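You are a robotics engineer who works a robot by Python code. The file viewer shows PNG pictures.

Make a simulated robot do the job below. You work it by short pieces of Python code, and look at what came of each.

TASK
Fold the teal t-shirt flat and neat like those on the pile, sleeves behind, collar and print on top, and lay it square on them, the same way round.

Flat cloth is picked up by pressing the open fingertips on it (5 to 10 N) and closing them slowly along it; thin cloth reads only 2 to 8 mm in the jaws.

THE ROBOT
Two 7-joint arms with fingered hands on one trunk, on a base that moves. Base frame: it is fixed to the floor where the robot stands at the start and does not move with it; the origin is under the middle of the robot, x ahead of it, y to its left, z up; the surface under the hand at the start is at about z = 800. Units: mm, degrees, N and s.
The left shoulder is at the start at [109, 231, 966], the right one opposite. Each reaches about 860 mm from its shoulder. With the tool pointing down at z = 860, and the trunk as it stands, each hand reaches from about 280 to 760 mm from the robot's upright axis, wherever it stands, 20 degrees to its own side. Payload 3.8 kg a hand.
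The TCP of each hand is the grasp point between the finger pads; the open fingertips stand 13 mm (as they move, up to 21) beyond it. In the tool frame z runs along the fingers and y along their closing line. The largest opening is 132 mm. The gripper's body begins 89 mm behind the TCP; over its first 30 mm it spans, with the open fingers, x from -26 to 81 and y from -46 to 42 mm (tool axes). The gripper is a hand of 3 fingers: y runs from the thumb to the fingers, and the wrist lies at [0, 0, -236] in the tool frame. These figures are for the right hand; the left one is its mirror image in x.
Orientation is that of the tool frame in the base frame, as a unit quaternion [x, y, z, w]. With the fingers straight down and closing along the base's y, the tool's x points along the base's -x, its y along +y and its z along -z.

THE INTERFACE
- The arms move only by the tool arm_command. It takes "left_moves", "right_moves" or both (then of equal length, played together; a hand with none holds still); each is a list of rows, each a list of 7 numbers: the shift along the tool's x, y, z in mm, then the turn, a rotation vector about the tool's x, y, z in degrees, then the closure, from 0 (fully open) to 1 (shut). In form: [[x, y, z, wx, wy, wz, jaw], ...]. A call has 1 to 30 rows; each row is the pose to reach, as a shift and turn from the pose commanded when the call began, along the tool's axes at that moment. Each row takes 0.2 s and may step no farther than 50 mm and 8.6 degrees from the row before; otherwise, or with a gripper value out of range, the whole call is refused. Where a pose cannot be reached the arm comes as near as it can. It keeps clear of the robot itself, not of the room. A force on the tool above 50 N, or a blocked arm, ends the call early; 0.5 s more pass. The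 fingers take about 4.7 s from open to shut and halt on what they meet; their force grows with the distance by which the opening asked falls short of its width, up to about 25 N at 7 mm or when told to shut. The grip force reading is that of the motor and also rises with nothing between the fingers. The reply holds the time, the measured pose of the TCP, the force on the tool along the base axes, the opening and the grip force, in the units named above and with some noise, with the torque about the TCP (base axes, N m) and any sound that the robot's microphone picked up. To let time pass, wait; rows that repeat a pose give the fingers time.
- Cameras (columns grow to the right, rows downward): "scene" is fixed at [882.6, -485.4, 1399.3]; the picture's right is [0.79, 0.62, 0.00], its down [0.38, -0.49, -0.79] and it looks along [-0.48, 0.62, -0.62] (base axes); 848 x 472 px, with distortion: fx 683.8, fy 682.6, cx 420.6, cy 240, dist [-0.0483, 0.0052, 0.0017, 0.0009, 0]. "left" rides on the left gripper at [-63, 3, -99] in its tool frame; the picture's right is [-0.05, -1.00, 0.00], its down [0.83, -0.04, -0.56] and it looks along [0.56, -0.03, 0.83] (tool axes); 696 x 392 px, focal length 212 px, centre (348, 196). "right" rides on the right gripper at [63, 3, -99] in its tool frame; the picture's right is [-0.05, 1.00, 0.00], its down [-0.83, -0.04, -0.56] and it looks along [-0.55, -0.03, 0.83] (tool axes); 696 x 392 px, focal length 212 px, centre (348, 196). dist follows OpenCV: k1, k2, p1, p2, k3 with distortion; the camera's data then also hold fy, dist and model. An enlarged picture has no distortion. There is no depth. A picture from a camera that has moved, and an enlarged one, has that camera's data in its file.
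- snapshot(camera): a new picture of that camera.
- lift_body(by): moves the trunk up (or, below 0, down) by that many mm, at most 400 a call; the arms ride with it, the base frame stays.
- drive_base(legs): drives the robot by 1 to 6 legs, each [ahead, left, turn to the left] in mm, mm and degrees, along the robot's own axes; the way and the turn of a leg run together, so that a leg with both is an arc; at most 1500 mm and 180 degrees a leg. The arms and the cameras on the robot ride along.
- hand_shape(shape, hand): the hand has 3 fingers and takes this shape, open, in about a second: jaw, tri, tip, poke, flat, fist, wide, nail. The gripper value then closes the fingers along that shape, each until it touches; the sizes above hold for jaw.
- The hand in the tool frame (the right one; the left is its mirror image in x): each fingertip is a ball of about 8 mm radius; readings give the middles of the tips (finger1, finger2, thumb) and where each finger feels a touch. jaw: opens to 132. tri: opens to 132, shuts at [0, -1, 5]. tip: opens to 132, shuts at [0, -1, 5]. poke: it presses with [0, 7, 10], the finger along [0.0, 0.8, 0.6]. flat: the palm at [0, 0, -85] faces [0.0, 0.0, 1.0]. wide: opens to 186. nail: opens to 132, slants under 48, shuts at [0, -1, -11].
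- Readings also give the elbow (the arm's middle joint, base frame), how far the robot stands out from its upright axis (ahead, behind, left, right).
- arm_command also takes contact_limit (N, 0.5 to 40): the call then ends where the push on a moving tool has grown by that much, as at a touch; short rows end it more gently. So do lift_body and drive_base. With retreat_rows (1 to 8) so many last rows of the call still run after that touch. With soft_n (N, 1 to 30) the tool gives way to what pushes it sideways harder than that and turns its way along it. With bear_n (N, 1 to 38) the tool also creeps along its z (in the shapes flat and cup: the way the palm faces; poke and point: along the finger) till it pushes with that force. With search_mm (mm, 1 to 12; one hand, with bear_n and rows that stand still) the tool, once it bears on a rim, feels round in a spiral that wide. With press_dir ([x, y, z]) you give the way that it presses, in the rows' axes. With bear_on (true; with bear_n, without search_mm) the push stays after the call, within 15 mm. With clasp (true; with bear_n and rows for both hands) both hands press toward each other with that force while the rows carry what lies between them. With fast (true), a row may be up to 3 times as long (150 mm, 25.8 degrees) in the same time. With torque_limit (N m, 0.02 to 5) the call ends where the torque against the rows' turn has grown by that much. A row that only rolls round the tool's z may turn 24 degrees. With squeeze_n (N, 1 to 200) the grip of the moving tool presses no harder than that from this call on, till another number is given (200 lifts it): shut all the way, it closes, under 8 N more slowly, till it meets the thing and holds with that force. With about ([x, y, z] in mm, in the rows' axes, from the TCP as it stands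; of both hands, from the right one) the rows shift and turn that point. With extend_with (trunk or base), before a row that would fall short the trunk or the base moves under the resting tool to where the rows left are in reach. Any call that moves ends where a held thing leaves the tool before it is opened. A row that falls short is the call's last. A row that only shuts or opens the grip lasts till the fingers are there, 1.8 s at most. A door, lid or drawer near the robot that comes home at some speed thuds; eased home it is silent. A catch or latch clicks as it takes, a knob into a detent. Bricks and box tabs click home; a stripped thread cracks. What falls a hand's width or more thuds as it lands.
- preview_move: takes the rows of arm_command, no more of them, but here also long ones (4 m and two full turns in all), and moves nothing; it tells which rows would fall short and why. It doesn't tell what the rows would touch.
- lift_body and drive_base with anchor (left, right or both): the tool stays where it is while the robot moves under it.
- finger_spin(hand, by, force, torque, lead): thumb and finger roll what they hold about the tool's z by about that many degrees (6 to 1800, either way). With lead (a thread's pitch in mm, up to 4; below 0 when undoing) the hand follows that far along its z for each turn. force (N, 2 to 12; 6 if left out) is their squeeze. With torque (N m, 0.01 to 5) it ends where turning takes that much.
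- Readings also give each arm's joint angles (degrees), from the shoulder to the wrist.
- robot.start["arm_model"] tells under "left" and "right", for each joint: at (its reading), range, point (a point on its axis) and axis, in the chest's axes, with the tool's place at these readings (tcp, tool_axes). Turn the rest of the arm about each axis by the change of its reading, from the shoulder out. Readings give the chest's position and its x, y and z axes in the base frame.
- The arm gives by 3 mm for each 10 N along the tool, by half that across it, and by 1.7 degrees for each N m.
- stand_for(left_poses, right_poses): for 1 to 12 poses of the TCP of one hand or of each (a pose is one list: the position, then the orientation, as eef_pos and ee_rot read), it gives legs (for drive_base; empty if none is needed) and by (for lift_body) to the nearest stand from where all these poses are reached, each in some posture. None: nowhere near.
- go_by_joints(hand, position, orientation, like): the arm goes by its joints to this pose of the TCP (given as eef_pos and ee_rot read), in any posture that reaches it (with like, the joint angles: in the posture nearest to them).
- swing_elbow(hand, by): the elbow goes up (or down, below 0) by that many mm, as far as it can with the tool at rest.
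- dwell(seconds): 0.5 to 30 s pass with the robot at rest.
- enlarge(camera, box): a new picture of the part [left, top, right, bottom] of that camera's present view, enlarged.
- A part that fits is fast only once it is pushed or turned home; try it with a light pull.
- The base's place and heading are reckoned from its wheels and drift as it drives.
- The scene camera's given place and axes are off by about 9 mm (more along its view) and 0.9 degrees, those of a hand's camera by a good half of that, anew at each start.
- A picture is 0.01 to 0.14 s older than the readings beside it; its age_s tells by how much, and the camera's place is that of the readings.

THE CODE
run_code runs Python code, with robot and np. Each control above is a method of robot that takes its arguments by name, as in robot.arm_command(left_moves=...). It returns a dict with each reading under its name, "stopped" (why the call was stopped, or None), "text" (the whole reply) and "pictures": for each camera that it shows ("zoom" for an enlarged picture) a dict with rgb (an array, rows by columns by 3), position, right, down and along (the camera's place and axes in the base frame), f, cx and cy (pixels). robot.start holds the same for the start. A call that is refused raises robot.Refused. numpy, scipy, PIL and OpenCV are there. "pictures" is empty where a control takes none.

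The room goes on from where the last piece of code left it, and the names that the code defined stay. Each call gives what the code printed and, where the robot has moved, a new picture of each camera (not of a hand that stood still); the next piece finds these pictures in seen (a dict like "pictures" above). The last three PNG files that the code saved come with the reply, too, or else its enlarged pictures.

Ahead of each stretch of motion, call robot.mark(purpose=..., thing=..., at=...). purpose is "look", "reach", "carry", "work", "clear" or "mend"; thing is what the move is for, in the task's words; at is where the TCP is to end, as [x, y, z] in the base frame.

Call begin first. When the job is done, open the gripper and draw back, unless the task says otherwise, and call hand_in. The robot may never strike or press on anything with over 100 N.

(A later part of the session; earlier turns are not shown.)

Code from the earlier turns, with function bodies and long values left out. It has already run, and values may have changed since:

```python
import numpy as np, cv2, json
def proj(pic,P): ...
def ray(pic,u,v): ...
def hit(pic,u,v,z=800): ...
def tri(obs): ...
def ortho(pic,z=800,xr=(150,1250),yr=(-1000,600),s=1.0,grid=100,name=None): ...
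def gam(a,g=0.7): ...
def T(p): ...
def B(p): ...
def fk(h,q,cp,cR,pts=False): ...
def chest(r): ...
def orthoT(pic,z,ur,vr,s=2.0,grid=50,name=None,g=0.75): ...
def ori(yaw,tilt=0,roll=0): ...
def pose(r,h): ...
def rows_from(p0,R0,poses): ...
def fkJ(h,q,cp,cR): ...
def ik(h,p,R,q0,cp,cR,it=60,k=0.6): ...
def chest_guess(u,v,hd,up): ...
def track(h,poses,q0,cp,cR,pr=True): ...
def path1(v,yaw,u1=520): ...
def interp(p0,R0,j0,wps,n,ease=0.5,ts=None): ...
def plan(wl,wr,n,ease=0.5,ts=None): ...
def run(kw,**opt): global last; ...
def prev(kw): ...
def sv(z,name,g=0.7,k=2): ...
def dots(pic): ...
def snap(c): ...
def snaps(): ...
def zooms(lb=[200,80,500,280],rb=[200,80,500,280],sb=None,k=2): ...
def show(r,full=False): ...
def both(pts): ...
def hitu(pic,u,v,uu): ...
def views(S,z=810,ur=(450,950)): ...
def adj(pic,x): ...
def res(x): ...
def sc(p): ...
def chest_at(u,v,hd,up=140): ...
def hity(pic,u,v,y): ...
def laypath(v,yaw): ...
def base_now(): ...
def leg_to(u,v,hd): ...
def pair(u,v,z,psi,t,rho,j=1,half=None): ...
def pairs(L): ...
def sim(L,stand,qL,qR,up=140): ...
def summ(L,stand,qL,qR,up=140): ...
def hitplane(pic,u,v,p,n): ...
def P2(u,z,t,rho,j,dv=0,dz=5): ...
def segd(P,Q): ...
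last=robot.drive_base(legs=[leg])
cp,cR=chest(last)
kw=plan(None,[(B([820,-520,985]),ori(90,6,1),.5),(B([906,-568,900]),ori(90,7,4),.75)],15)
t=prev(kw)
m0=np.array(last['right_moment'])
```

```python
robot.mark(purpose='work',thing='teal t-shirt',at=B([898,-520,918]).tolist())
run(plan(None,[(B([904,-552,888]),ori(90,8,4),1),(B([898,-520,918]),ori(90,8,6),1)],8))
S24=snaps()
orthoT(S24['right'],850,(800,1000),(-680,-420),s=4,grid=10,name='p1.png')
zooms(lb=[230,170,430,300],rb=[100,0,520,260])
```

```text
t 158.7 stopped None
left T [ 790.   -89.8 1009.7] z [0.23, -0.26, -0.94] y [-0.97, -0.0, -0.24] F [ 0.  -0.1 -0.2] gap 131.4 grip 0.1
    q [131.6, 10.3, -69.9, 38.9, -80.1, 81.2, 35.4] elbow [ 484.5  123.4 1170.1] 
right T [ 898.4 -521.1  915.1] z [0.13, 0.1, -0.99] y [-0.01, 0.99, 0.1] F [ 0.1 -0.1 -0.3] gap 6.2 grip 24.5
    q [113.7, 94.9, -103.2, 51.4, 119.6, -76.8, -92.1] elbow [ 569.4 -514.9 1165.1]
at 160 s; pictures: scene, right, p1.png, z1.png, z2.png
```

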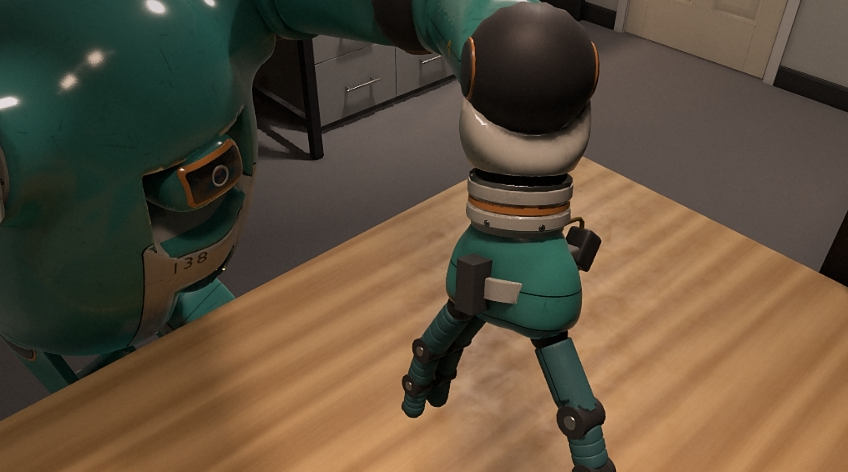

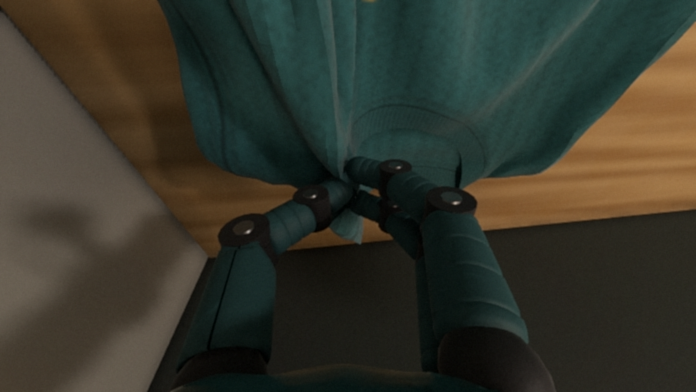

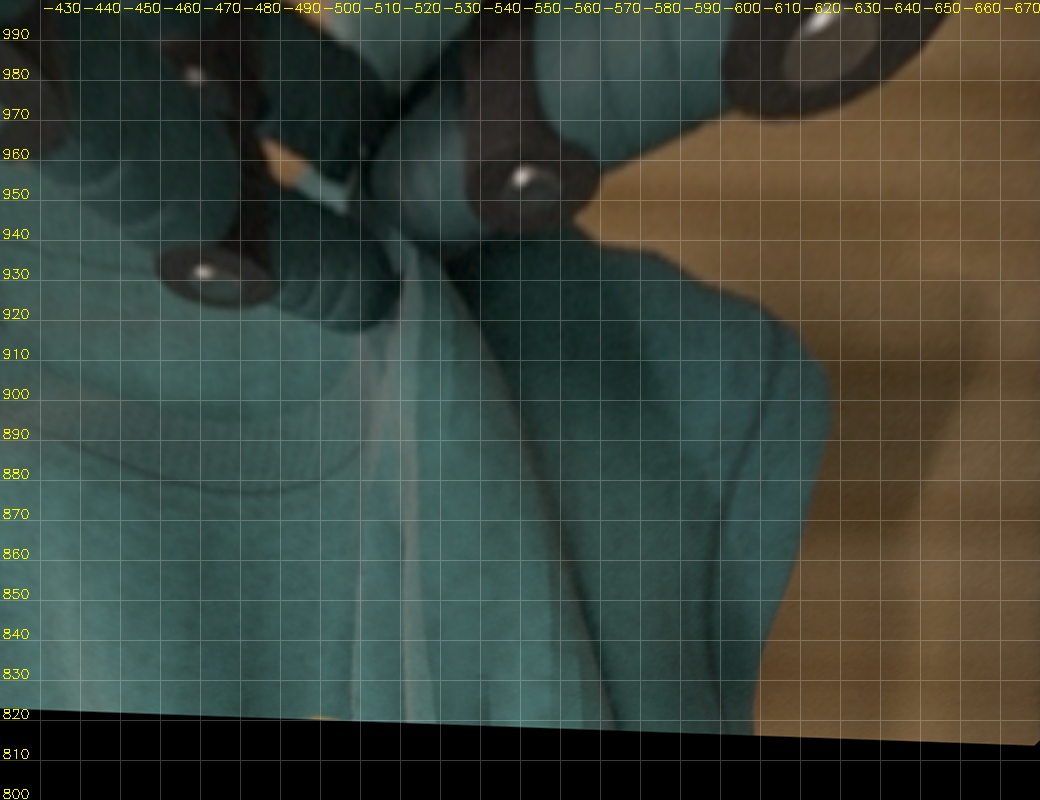

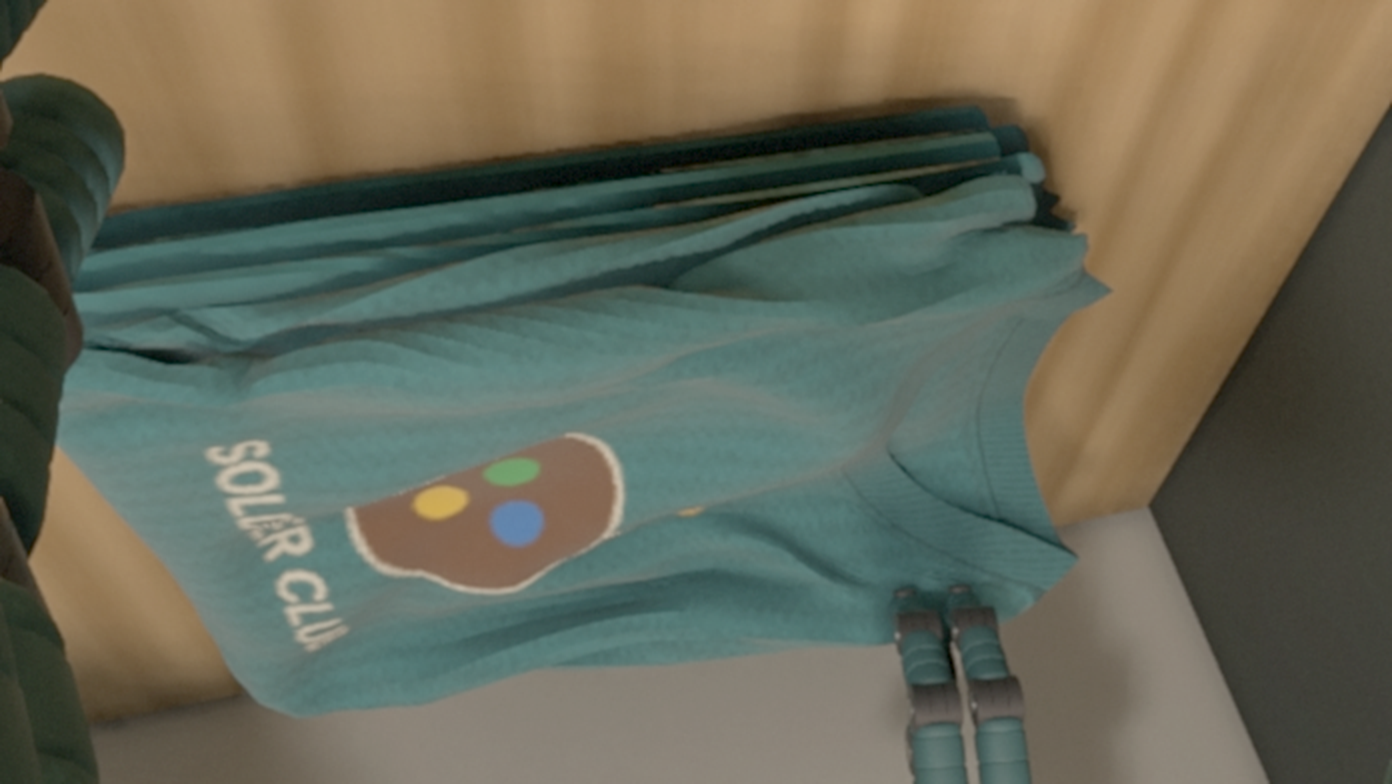

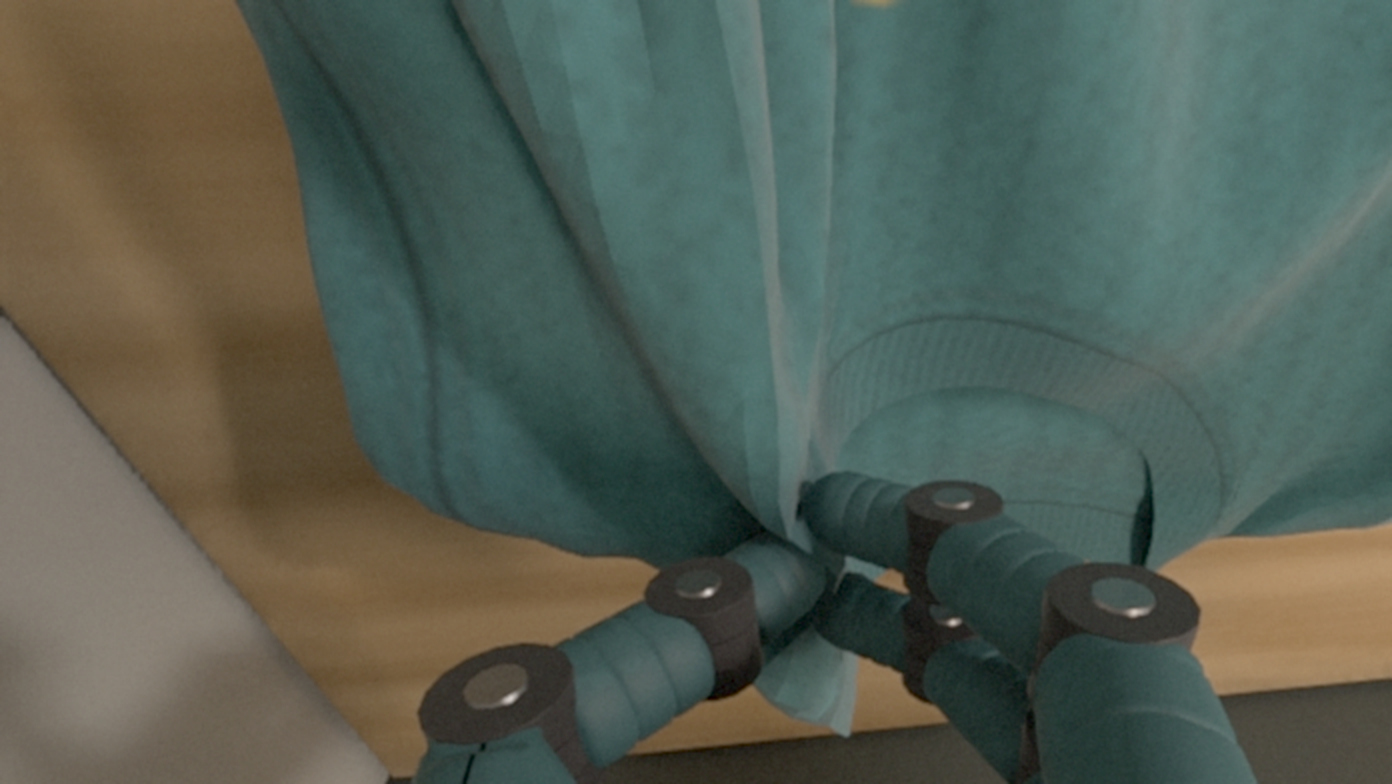

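```python
robot.mark(purpose='work',thing='teal t-shirt',at=B([880,-484,980]).tolist())
run(plan(None,[(B([880,-484,980]),ori(90,8,4),1)],7))
S25=snaps()
orthoT(S25['right'],848,(760,1000),(-680,-420),s=3.5,grid=10,name='p1.png')
zooms(lb=[230,170,430,330],rb=[100,0,520,260])
```

```text
t 161.8 stopped None
left T [ 790.1  -89.9 1009.5] z [0.23, -0.26, -0.94] y [-0.97, -0.0, -0.24] F [ 0.   0.  -0.6] gap 131.4 grip 0.1
    q [131.5, 10.3, -69.9, 38.9, -80.1, 81.1, 35.4] elbow [ 484.5  123.4 1170.1] 
right T [ 879.6 -484.5  979.9] z [0.14, 0.08, -0.99] y [-0.01, 1.0, 0.07] F [ 0.1 -0.2 -0.7] gap 6.2 grip 24.7
    q [127.4, 99.0, -104.0, 62.9, 110.4, -84.2, -80.7] elbow [ 550.1 -525.6 1189. ]
at 162 s; pictures: scene, right, p1.png, z1.png, z2.png
```

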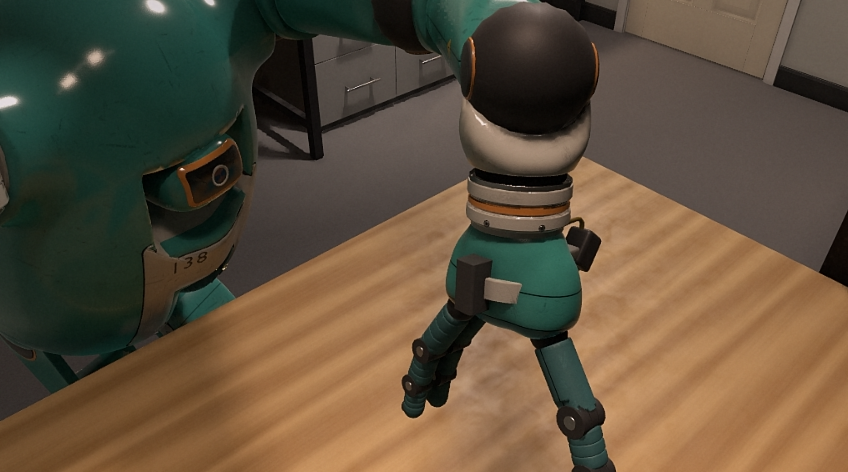

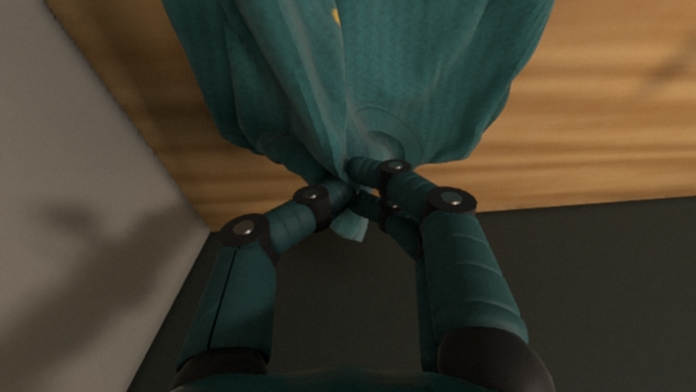

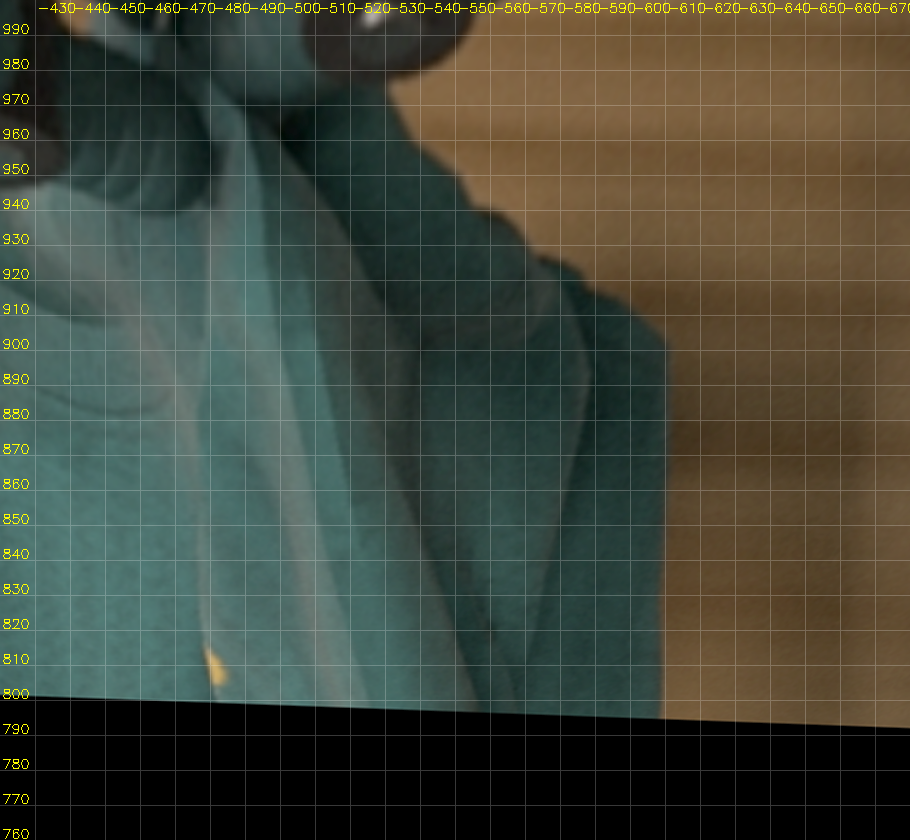

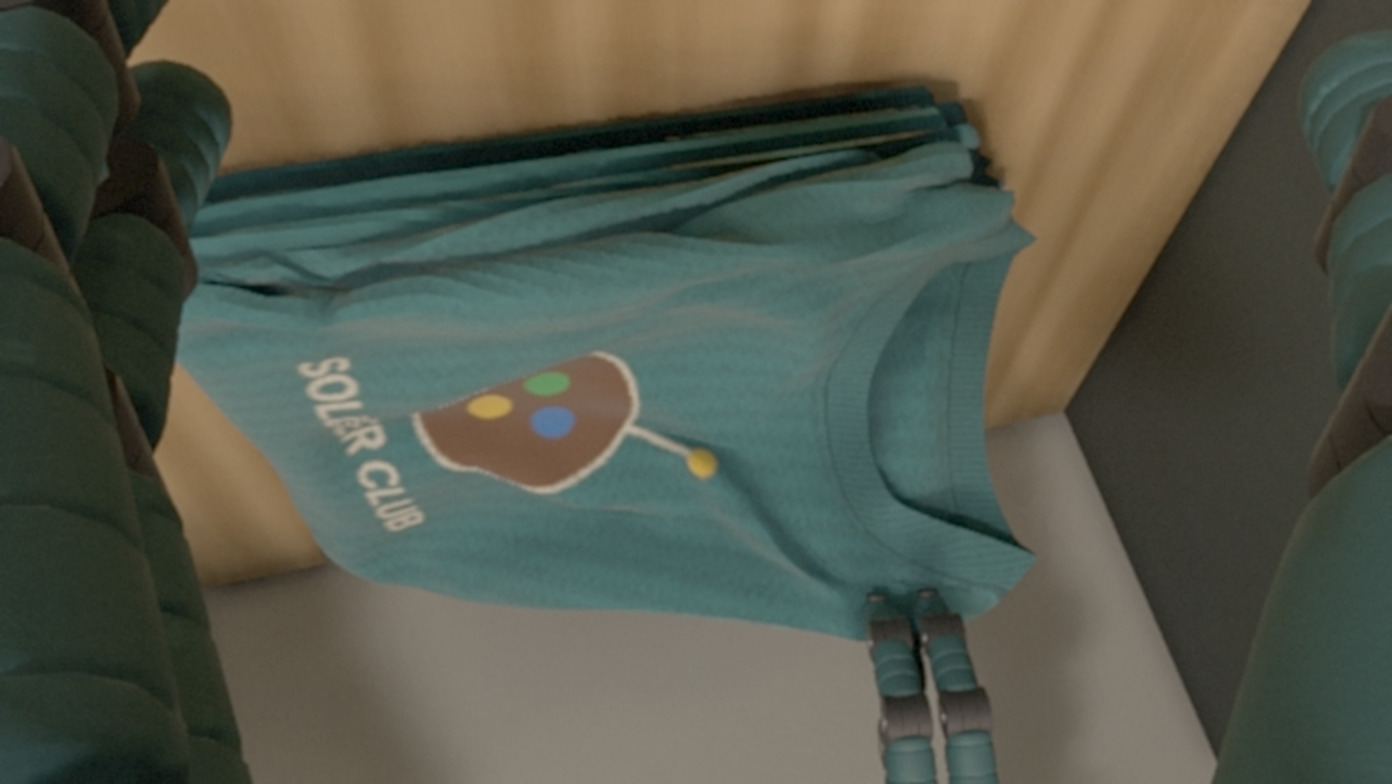

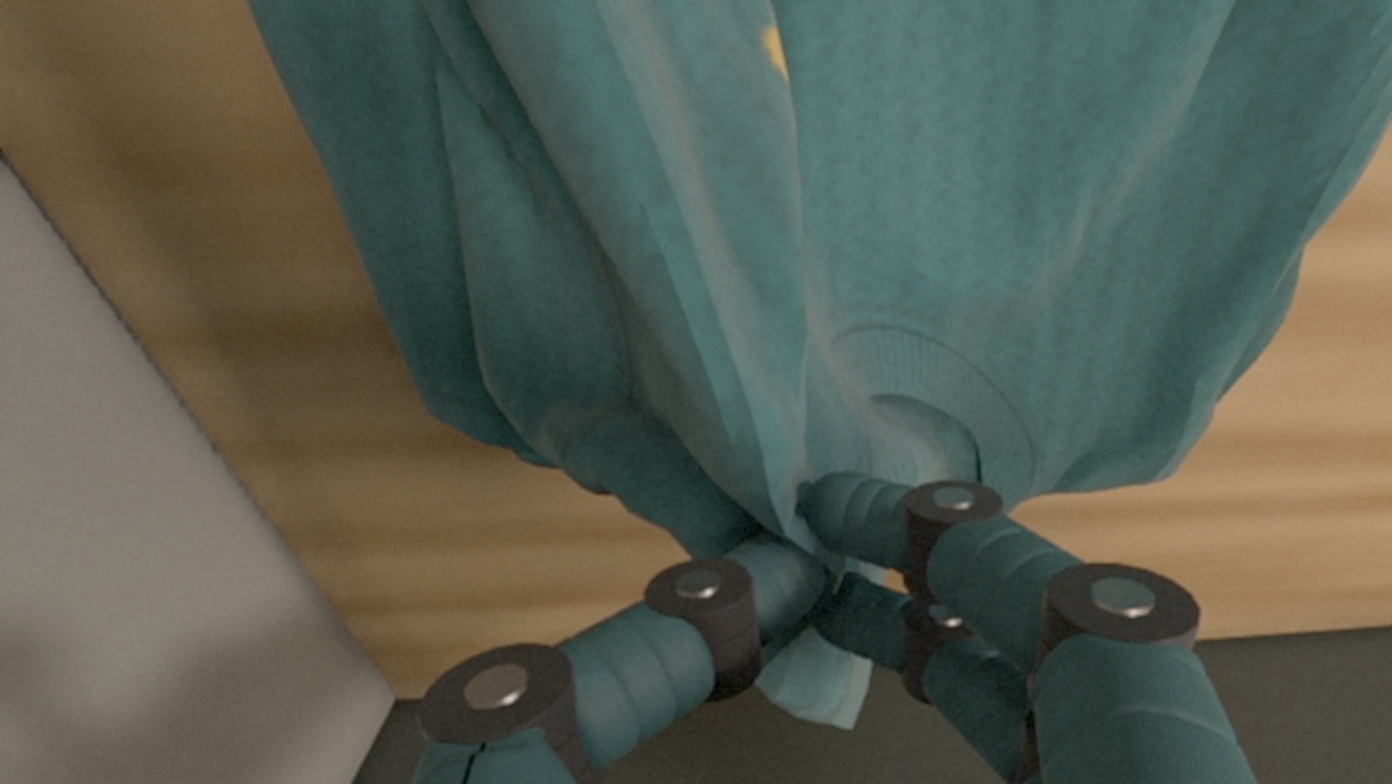

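```python
robot.mark(purpose='work',thing='teal t-shirt',at=B([910,-568,878]).tolist())
kw=plan(None,[(B([890,-480,940]),ori(90,8,4),1),(B([898,-490,903]),ori(90,9,5),1),(B([905,-525,886]),ori(90,10,7),1),(B([910,-568,878]),ori(90,11,8),1)],14)
t=prev(kw)
if 'would fall short' not in t:
    run(kw); S26=snaps()
    orthoT(S26['right'],852,(800,1000),(-680,-420),s=4,grid=10,name='p1.png')
    zooms(lb=[230,170,430,330],rb=[100,0,520,260])
```

```text
every row is in reach
right fingertips at the last pose, as now bent (base frame): [[782.0, -715.0, 873.0], [805.0, -719.0, 879.0], [791.0, -730.0, 876.0]]
t 165.3 stopped None
left T [ 790.2  -89.8 1009.5] z [0.23, -0.26, -0.94] y [-0.97, -0.0, -0.24] F [-0.1 -0.2 -0.6] gap 131.4 grip 0.0
    q [131.5, 10.3, -69.9, 39.0, -80.1, 81.1, 35.4] elbow [ 484.5  123.4 1170.1] 
right T [ 910.2 -567.4  877.7] z [0.19, 0.14, -0.97] y [-0.03, 0.99, 0.14] F [ 0.2  0.3 -0.3] gap 6.2 grip 24.9
    q [101.4, 91.1, -100.7, 37.4, 130.9, -73.0, -106.3] elbow [ 582.5 -508.4 1136.2]
at 166 s; pictures: scene, right, p1.png, z1.png, z2.png
```

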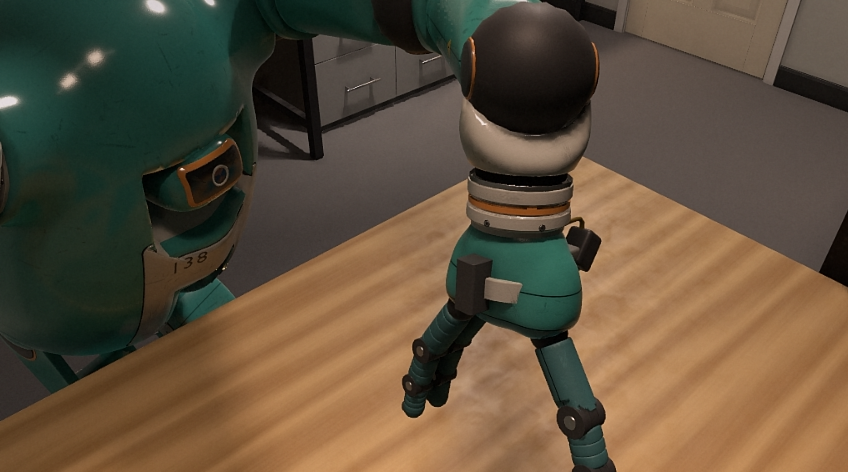

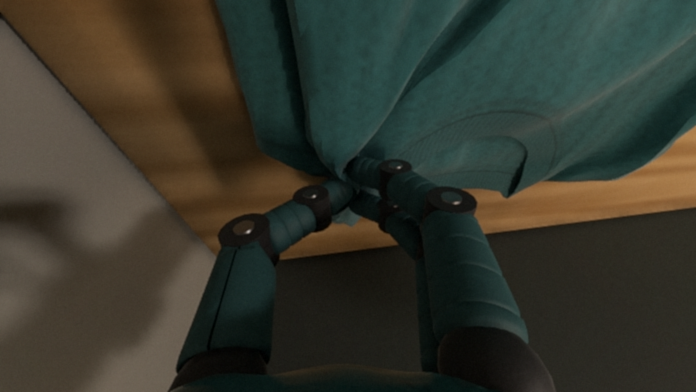

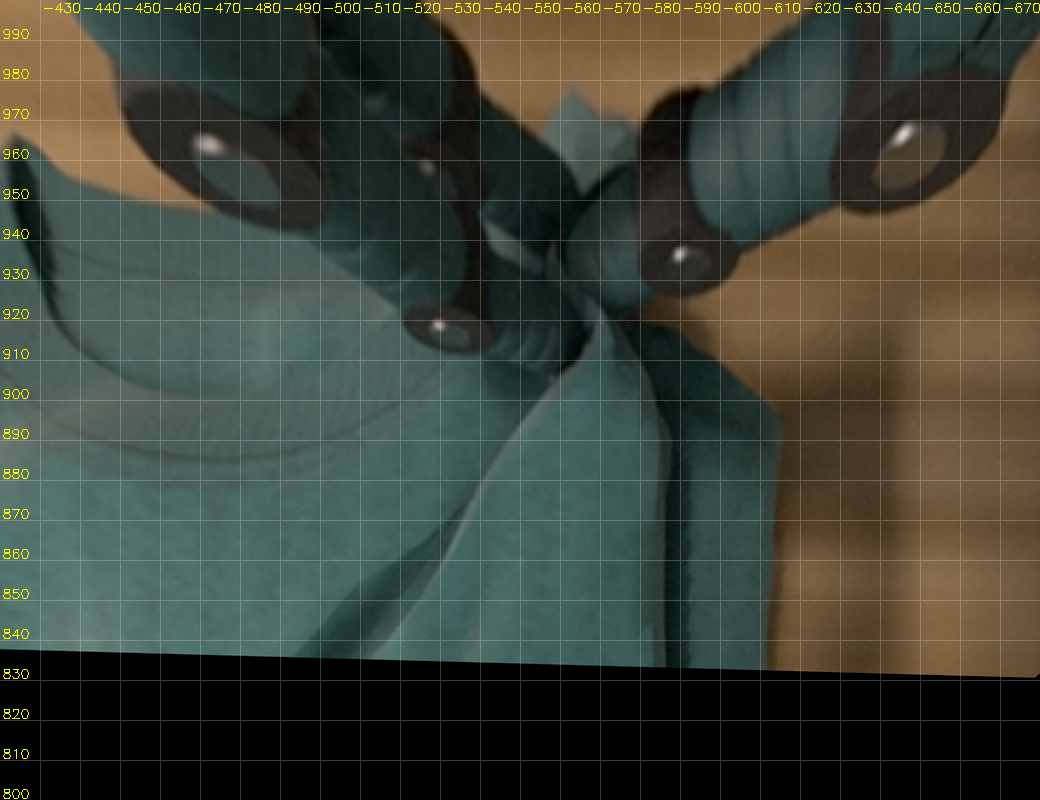

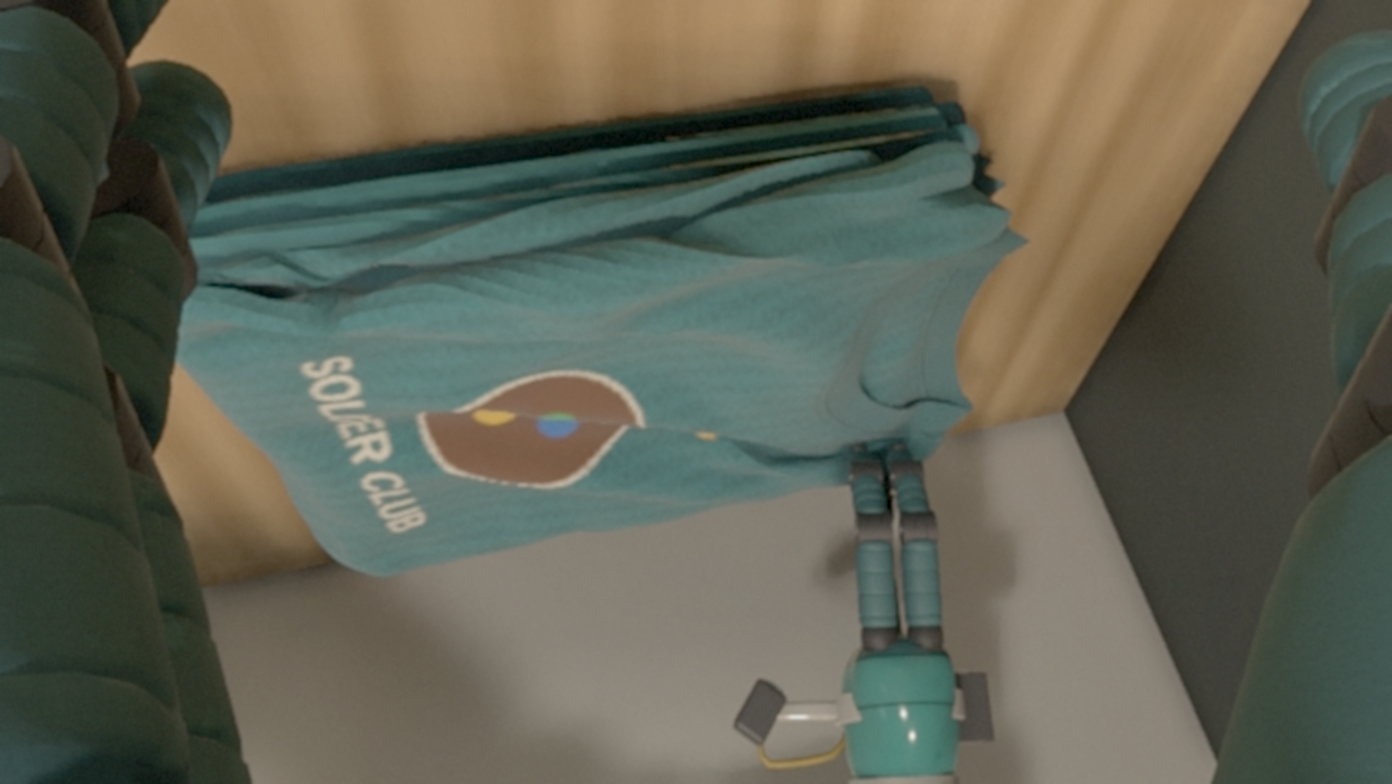

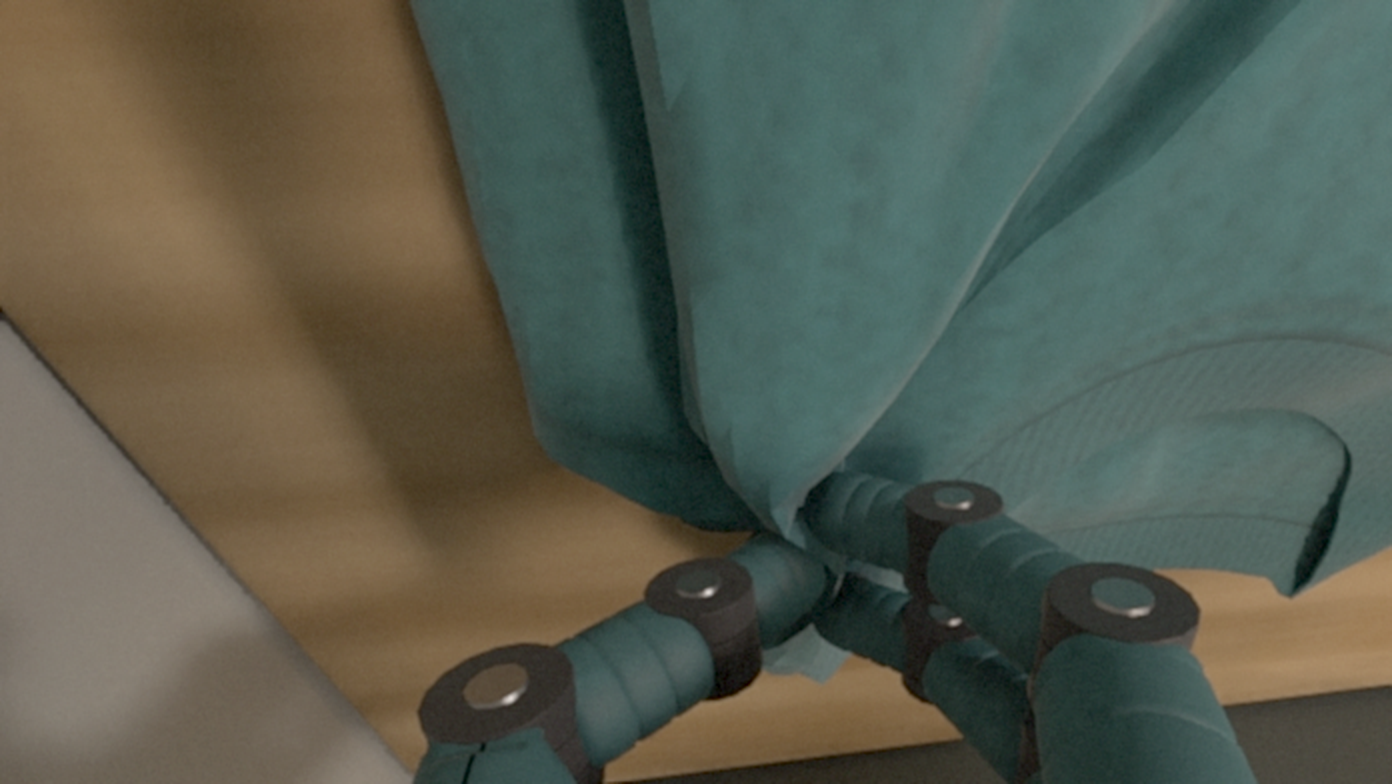

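```python
robot.mark(purpose='clear',thing='teal t-shirt',at=B([740,-500,985]).tolist())
wr=[(B([906,-574,876]),ori(90,11,8),.9),(B([904,-579,880]),ori(90,11,8),.8),(B([895,-578,915]),ori(90,10,6),.76),(B([820,-540,975]),ori(90,6,2),.6),(B([735,-490,985]),ori(90,3,0),.45)]
cp,cR=chest(last); b=track('right',wr,last['right_joint angles'],cp,cR)
kw=plan(None,wr,19,ts=[.13,.25,.42,.7,1],ease=0)
t=prev(kw)
if 'would fall short' not in t:
    run(kw); S27=snaps()
    orthoT(S27['right'],862,(620,1020),(-700,-260),s=2.4,name='p1.png')
    zooms(lb=[230,170,430,330],rb=[100,0,600,290])
```

```text
r [ 906. -574.  876.] [  82.   91.  -65.   38.  113.  -79. -103.] err 0 margin 36 elbow [ 575. -521. 1111.]
r [ 904. -579.  880.] [  76.   90.  -51.   36.  106.  -82. -103.] err 0 margin 33 elbow [ 574. -523. 1103.]
r [ 895. -578.  915.] [ 78.  93. -50.  41. 102. -86. -99.] err 0 margin 29 elbow [ 565. -530. 1119.]
r [ 820. -540.  975.] [ 73. 111. -49.  72. 109. -88. -81.] err 0 margin 27 elbow [ 498. -566. 1180.]
r [ 735. -490.  985.] [ 78. 124. -56.  98. 114. -84. -68.] err 0 margin 23 elbow [ 437. -577. 1223.]
every row is in reach
right fingertips at the last pose, as now bent (base frame): [[623.0, -607.0, 981.0], [647.0, -610.0, 983.0], [632.0, -622.0, 984.0]]
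t 169.9 stopped None
left T [ 790.1  -89.8 1009.7] z [0.23, -0.26, -0.94] y [-0.97, -0.0, -0.24] F [-0.2 -0.1 -0.3] gap 131.4 grip 0.0
    q [131.5, 10.3, -69.9, 38.9, -80.1, 81.2, 35.4] elbow [ 484.5  123.4 1170.1] 
right T [ 735.4 -490.   985. ] z [0.05, -0.0, -1.0] y [-0.0, 1.0, -0.01] F [ 0.1 -0.3 -0.2] gap 72.3 grip 0.1
    q [130.4, 121.3, -96.3, 99.4, 101.7, -95.9, -64.0] elbow [ 446.6 -593.7 1170. ]
at 170 s; pictures: scene, right, p1.png, z1.png, z2.png
```

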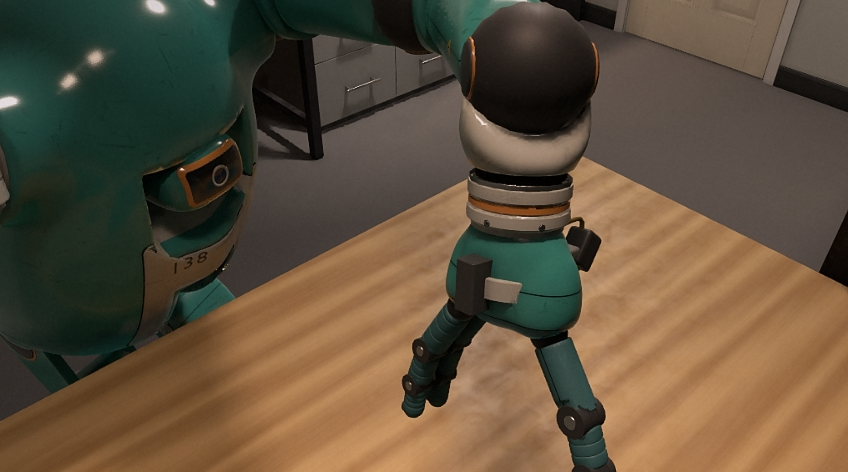

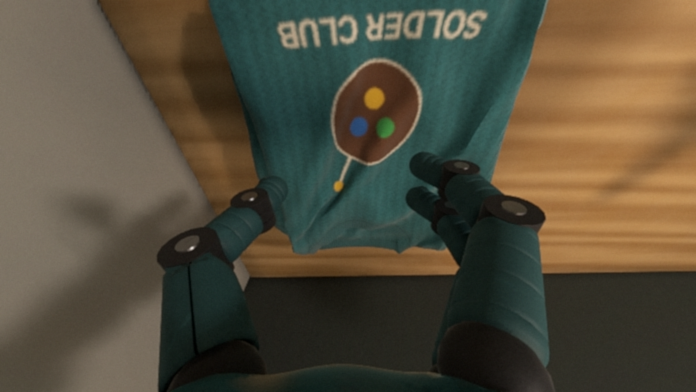

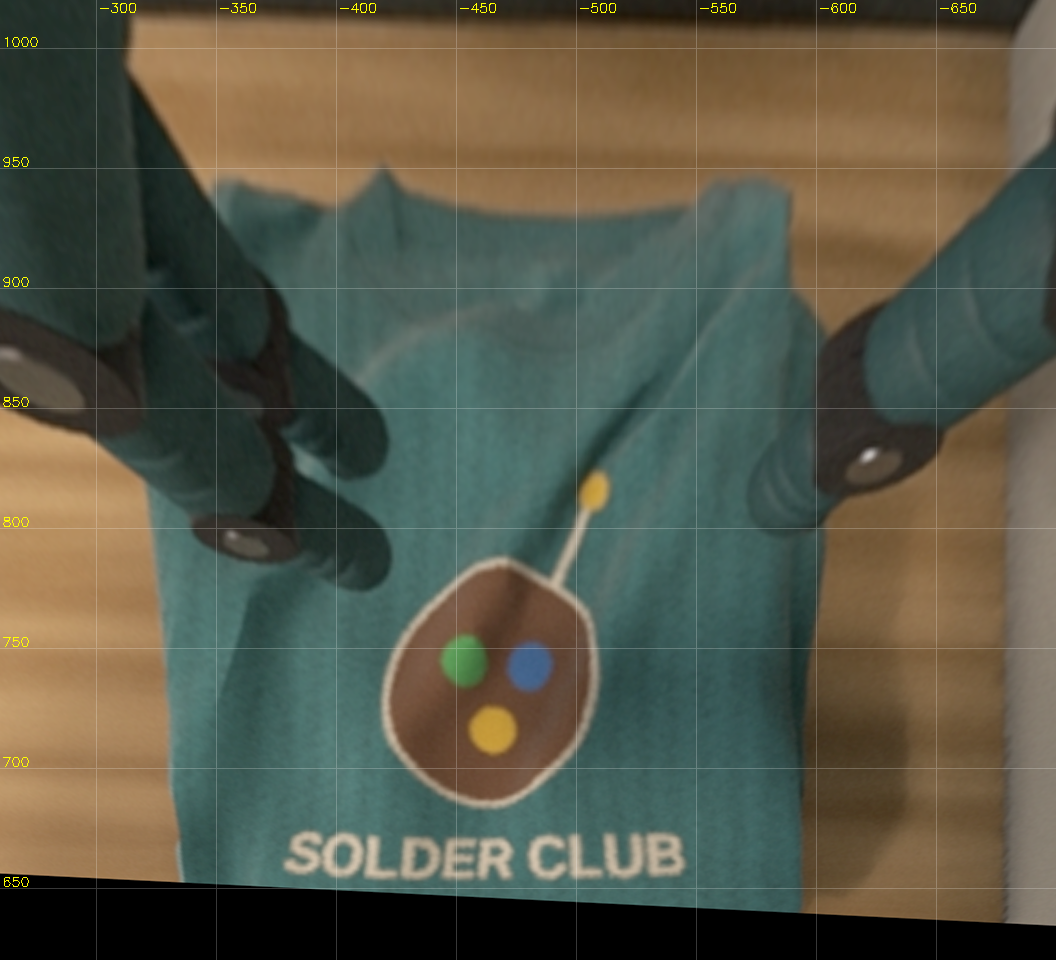

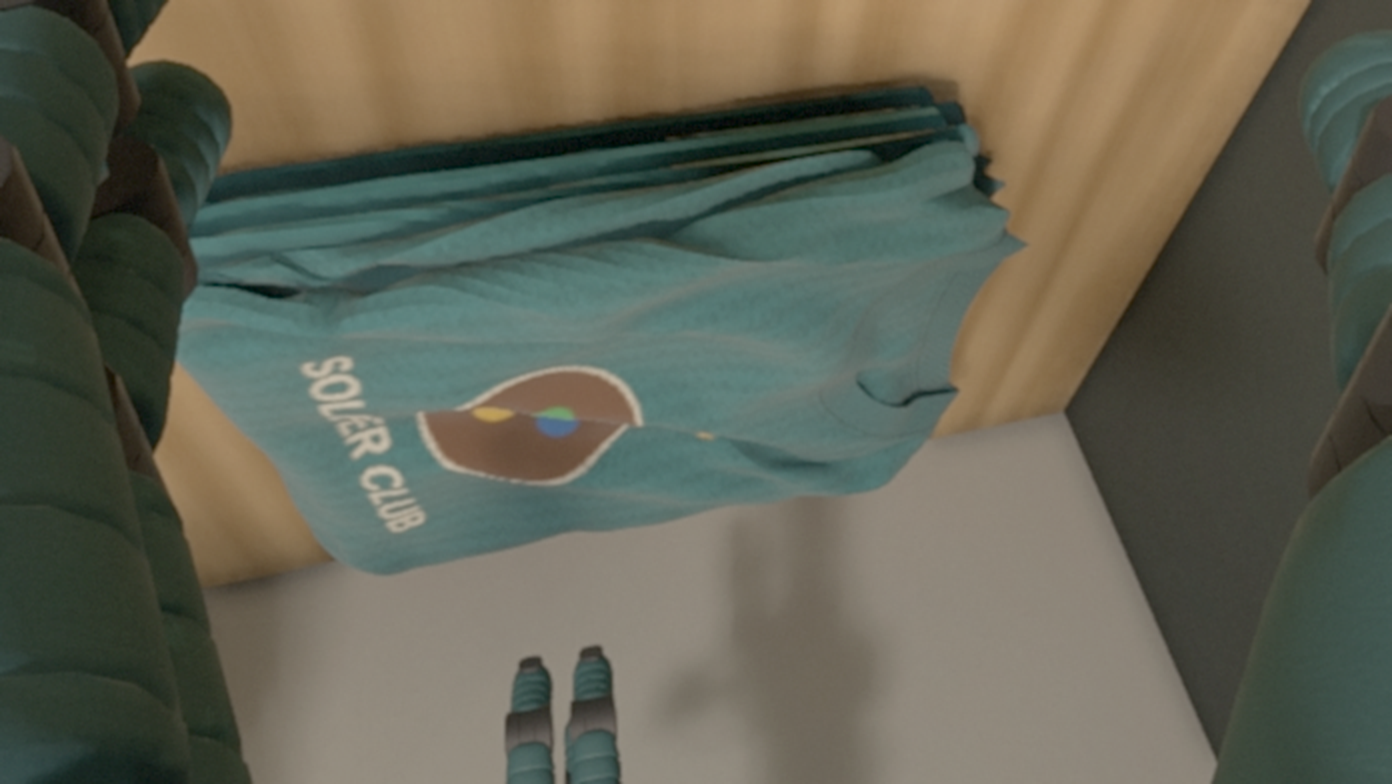

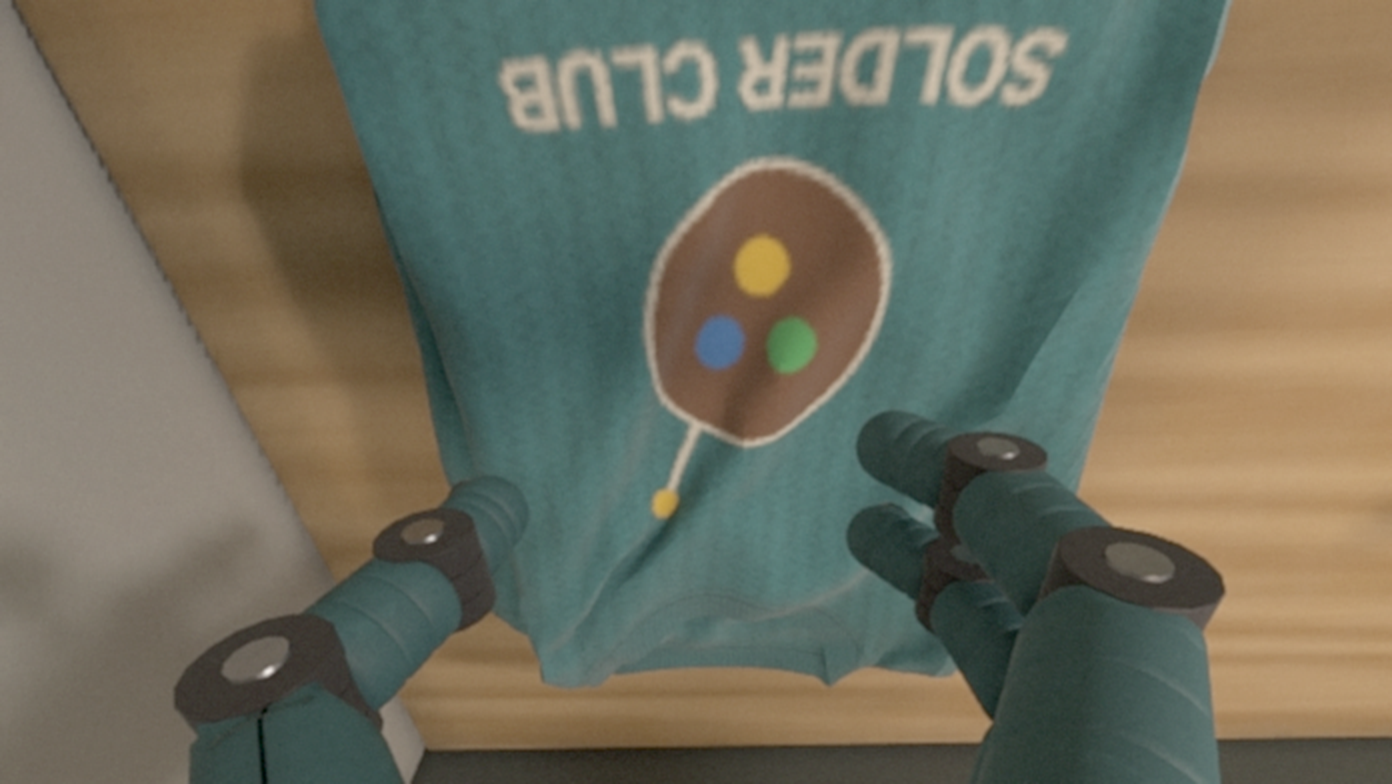

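```python
show(last)
```

```text
t 169.9 stopped None
left T [ 790.1  -89.8 1009.7] z [0.23, -0.26, -0.94] y [-0.97, -0.0, -0.24] F [-0.2 -0.1 -0.3] gap 131.4 grip 0.0
    q [131.5, 10.3, -69.9, 38.9, -80.1, 81.2, 35.4] elbow [ 484.5  123.4 1170.1] 
right T [ 735.4 -490.   985. ] z [0.05, -0.0, -1.0] y [-0.0, 1.0, -0.01] F [ 0.1 -0.3 -0.2] gap 72.3 grip 0.1
    q [130.4, 121.3, -96.3, 99.4, 101.7, -95.9, -64.0] elbow [ 446.6 -593.7 1170. ]
at 170 s; pictures: none, as the robot has not moved
```

```python
S=snaps()
sv(S['left'],'a.png',.65,2); sv(S['right'],'b.png',.65,2)
orthoT(S['right'],865,(560,1020),(-680,-260),s=2.0,name='c.png')
print(T(S['right']['position']),T(S['left']['position']))
```

```text
[ 668. -487. 1081.] [ 768.4   -3.  1086.6]
at 170 s; pictures: a.png, b.png, c.png
```

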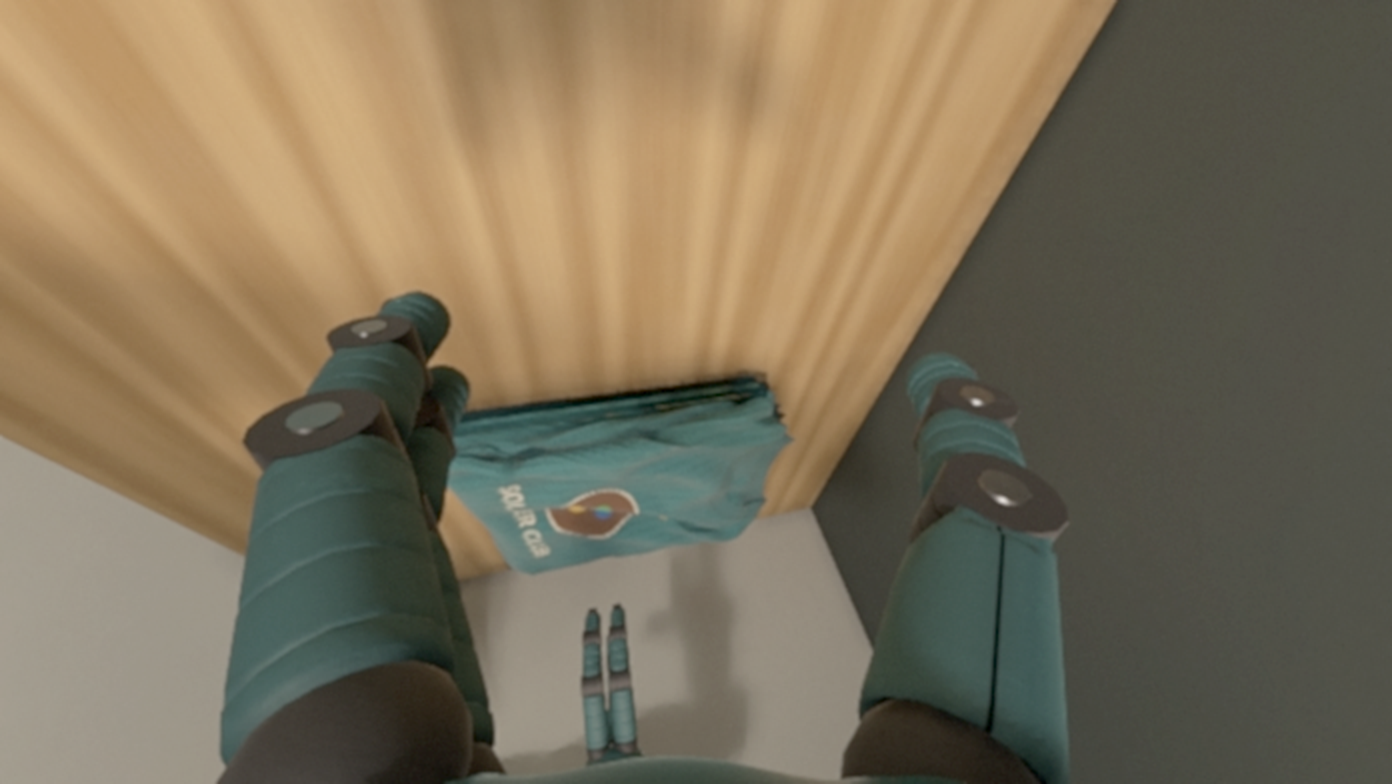

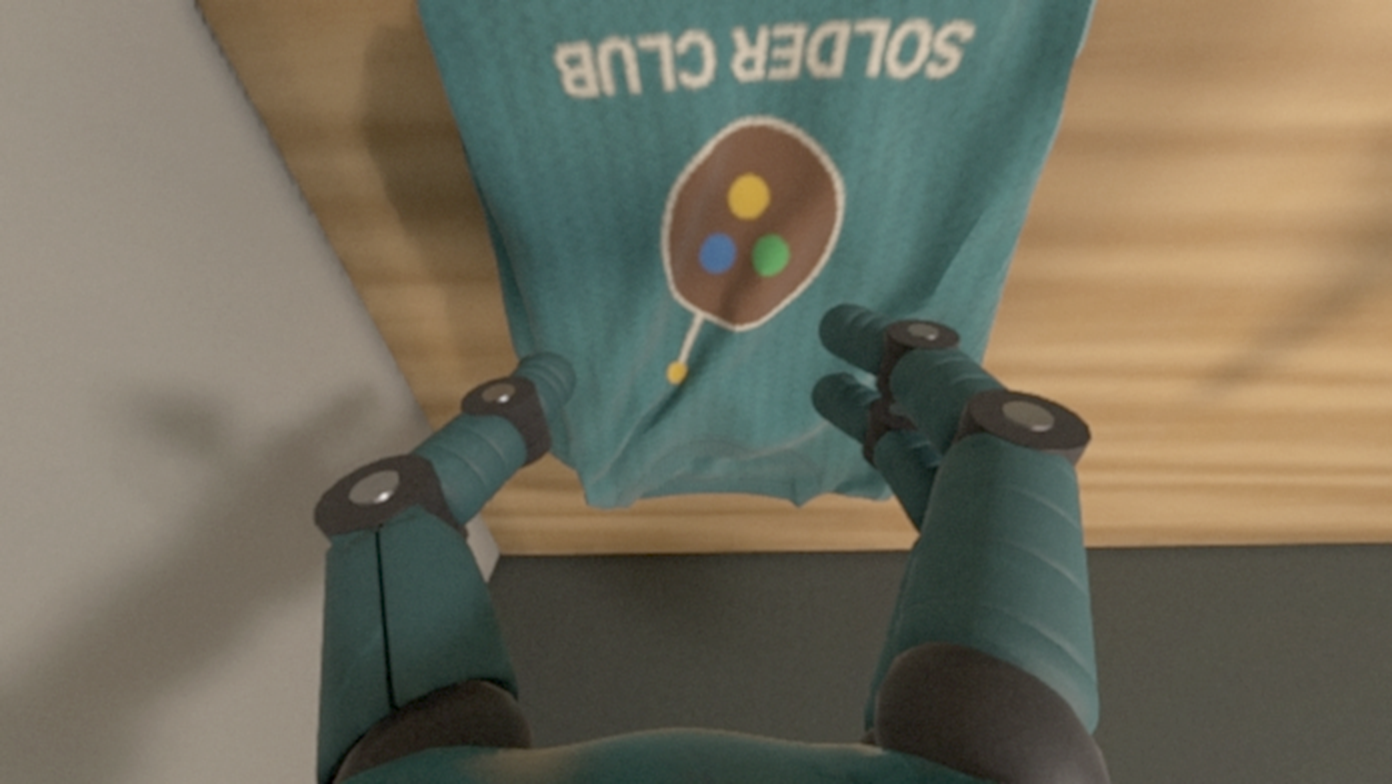

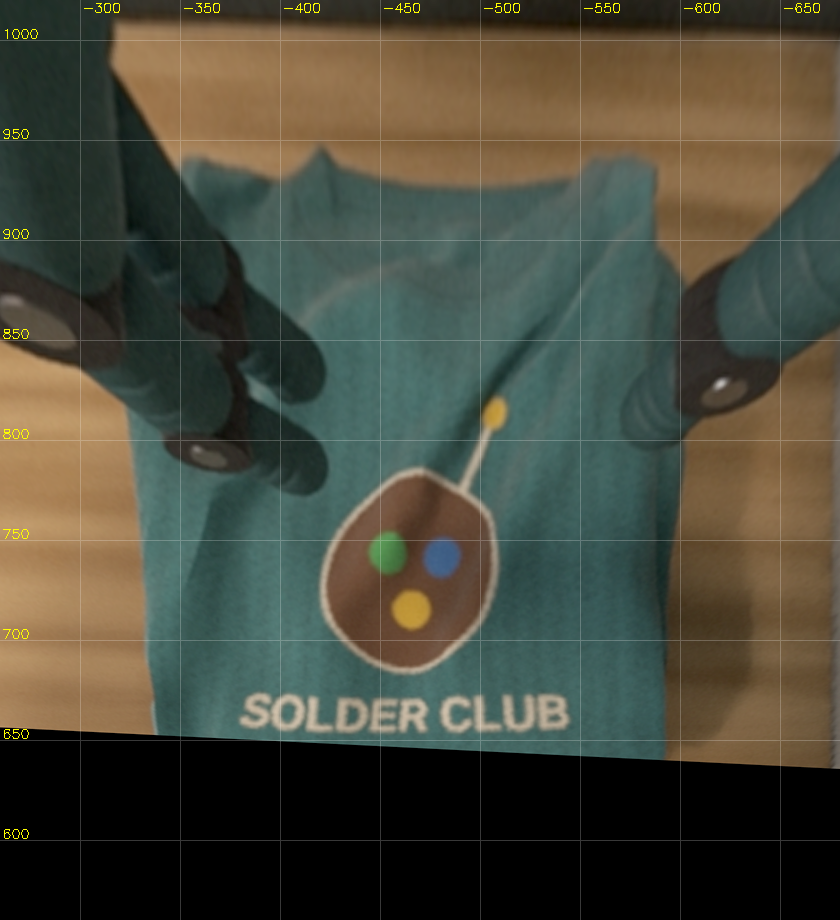

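```python
ZL=robot.enlarge(camera='left',box=[215,170,415,300])['pictures']['zoom']
ZR=robot.enlarge(camera='right',box=[220,0,540,270])['pictures']['zoom']
print(ZL['rgb'].shape,ZR['rgb'].shape)
sv(ZL,'z1.png',.6,2); sv(ZR,'z2.png',.6,2)
```

```text
(392, 696, 3) (392, 696, 3)
at 170 s; pictures: z1.png, z2.png
```

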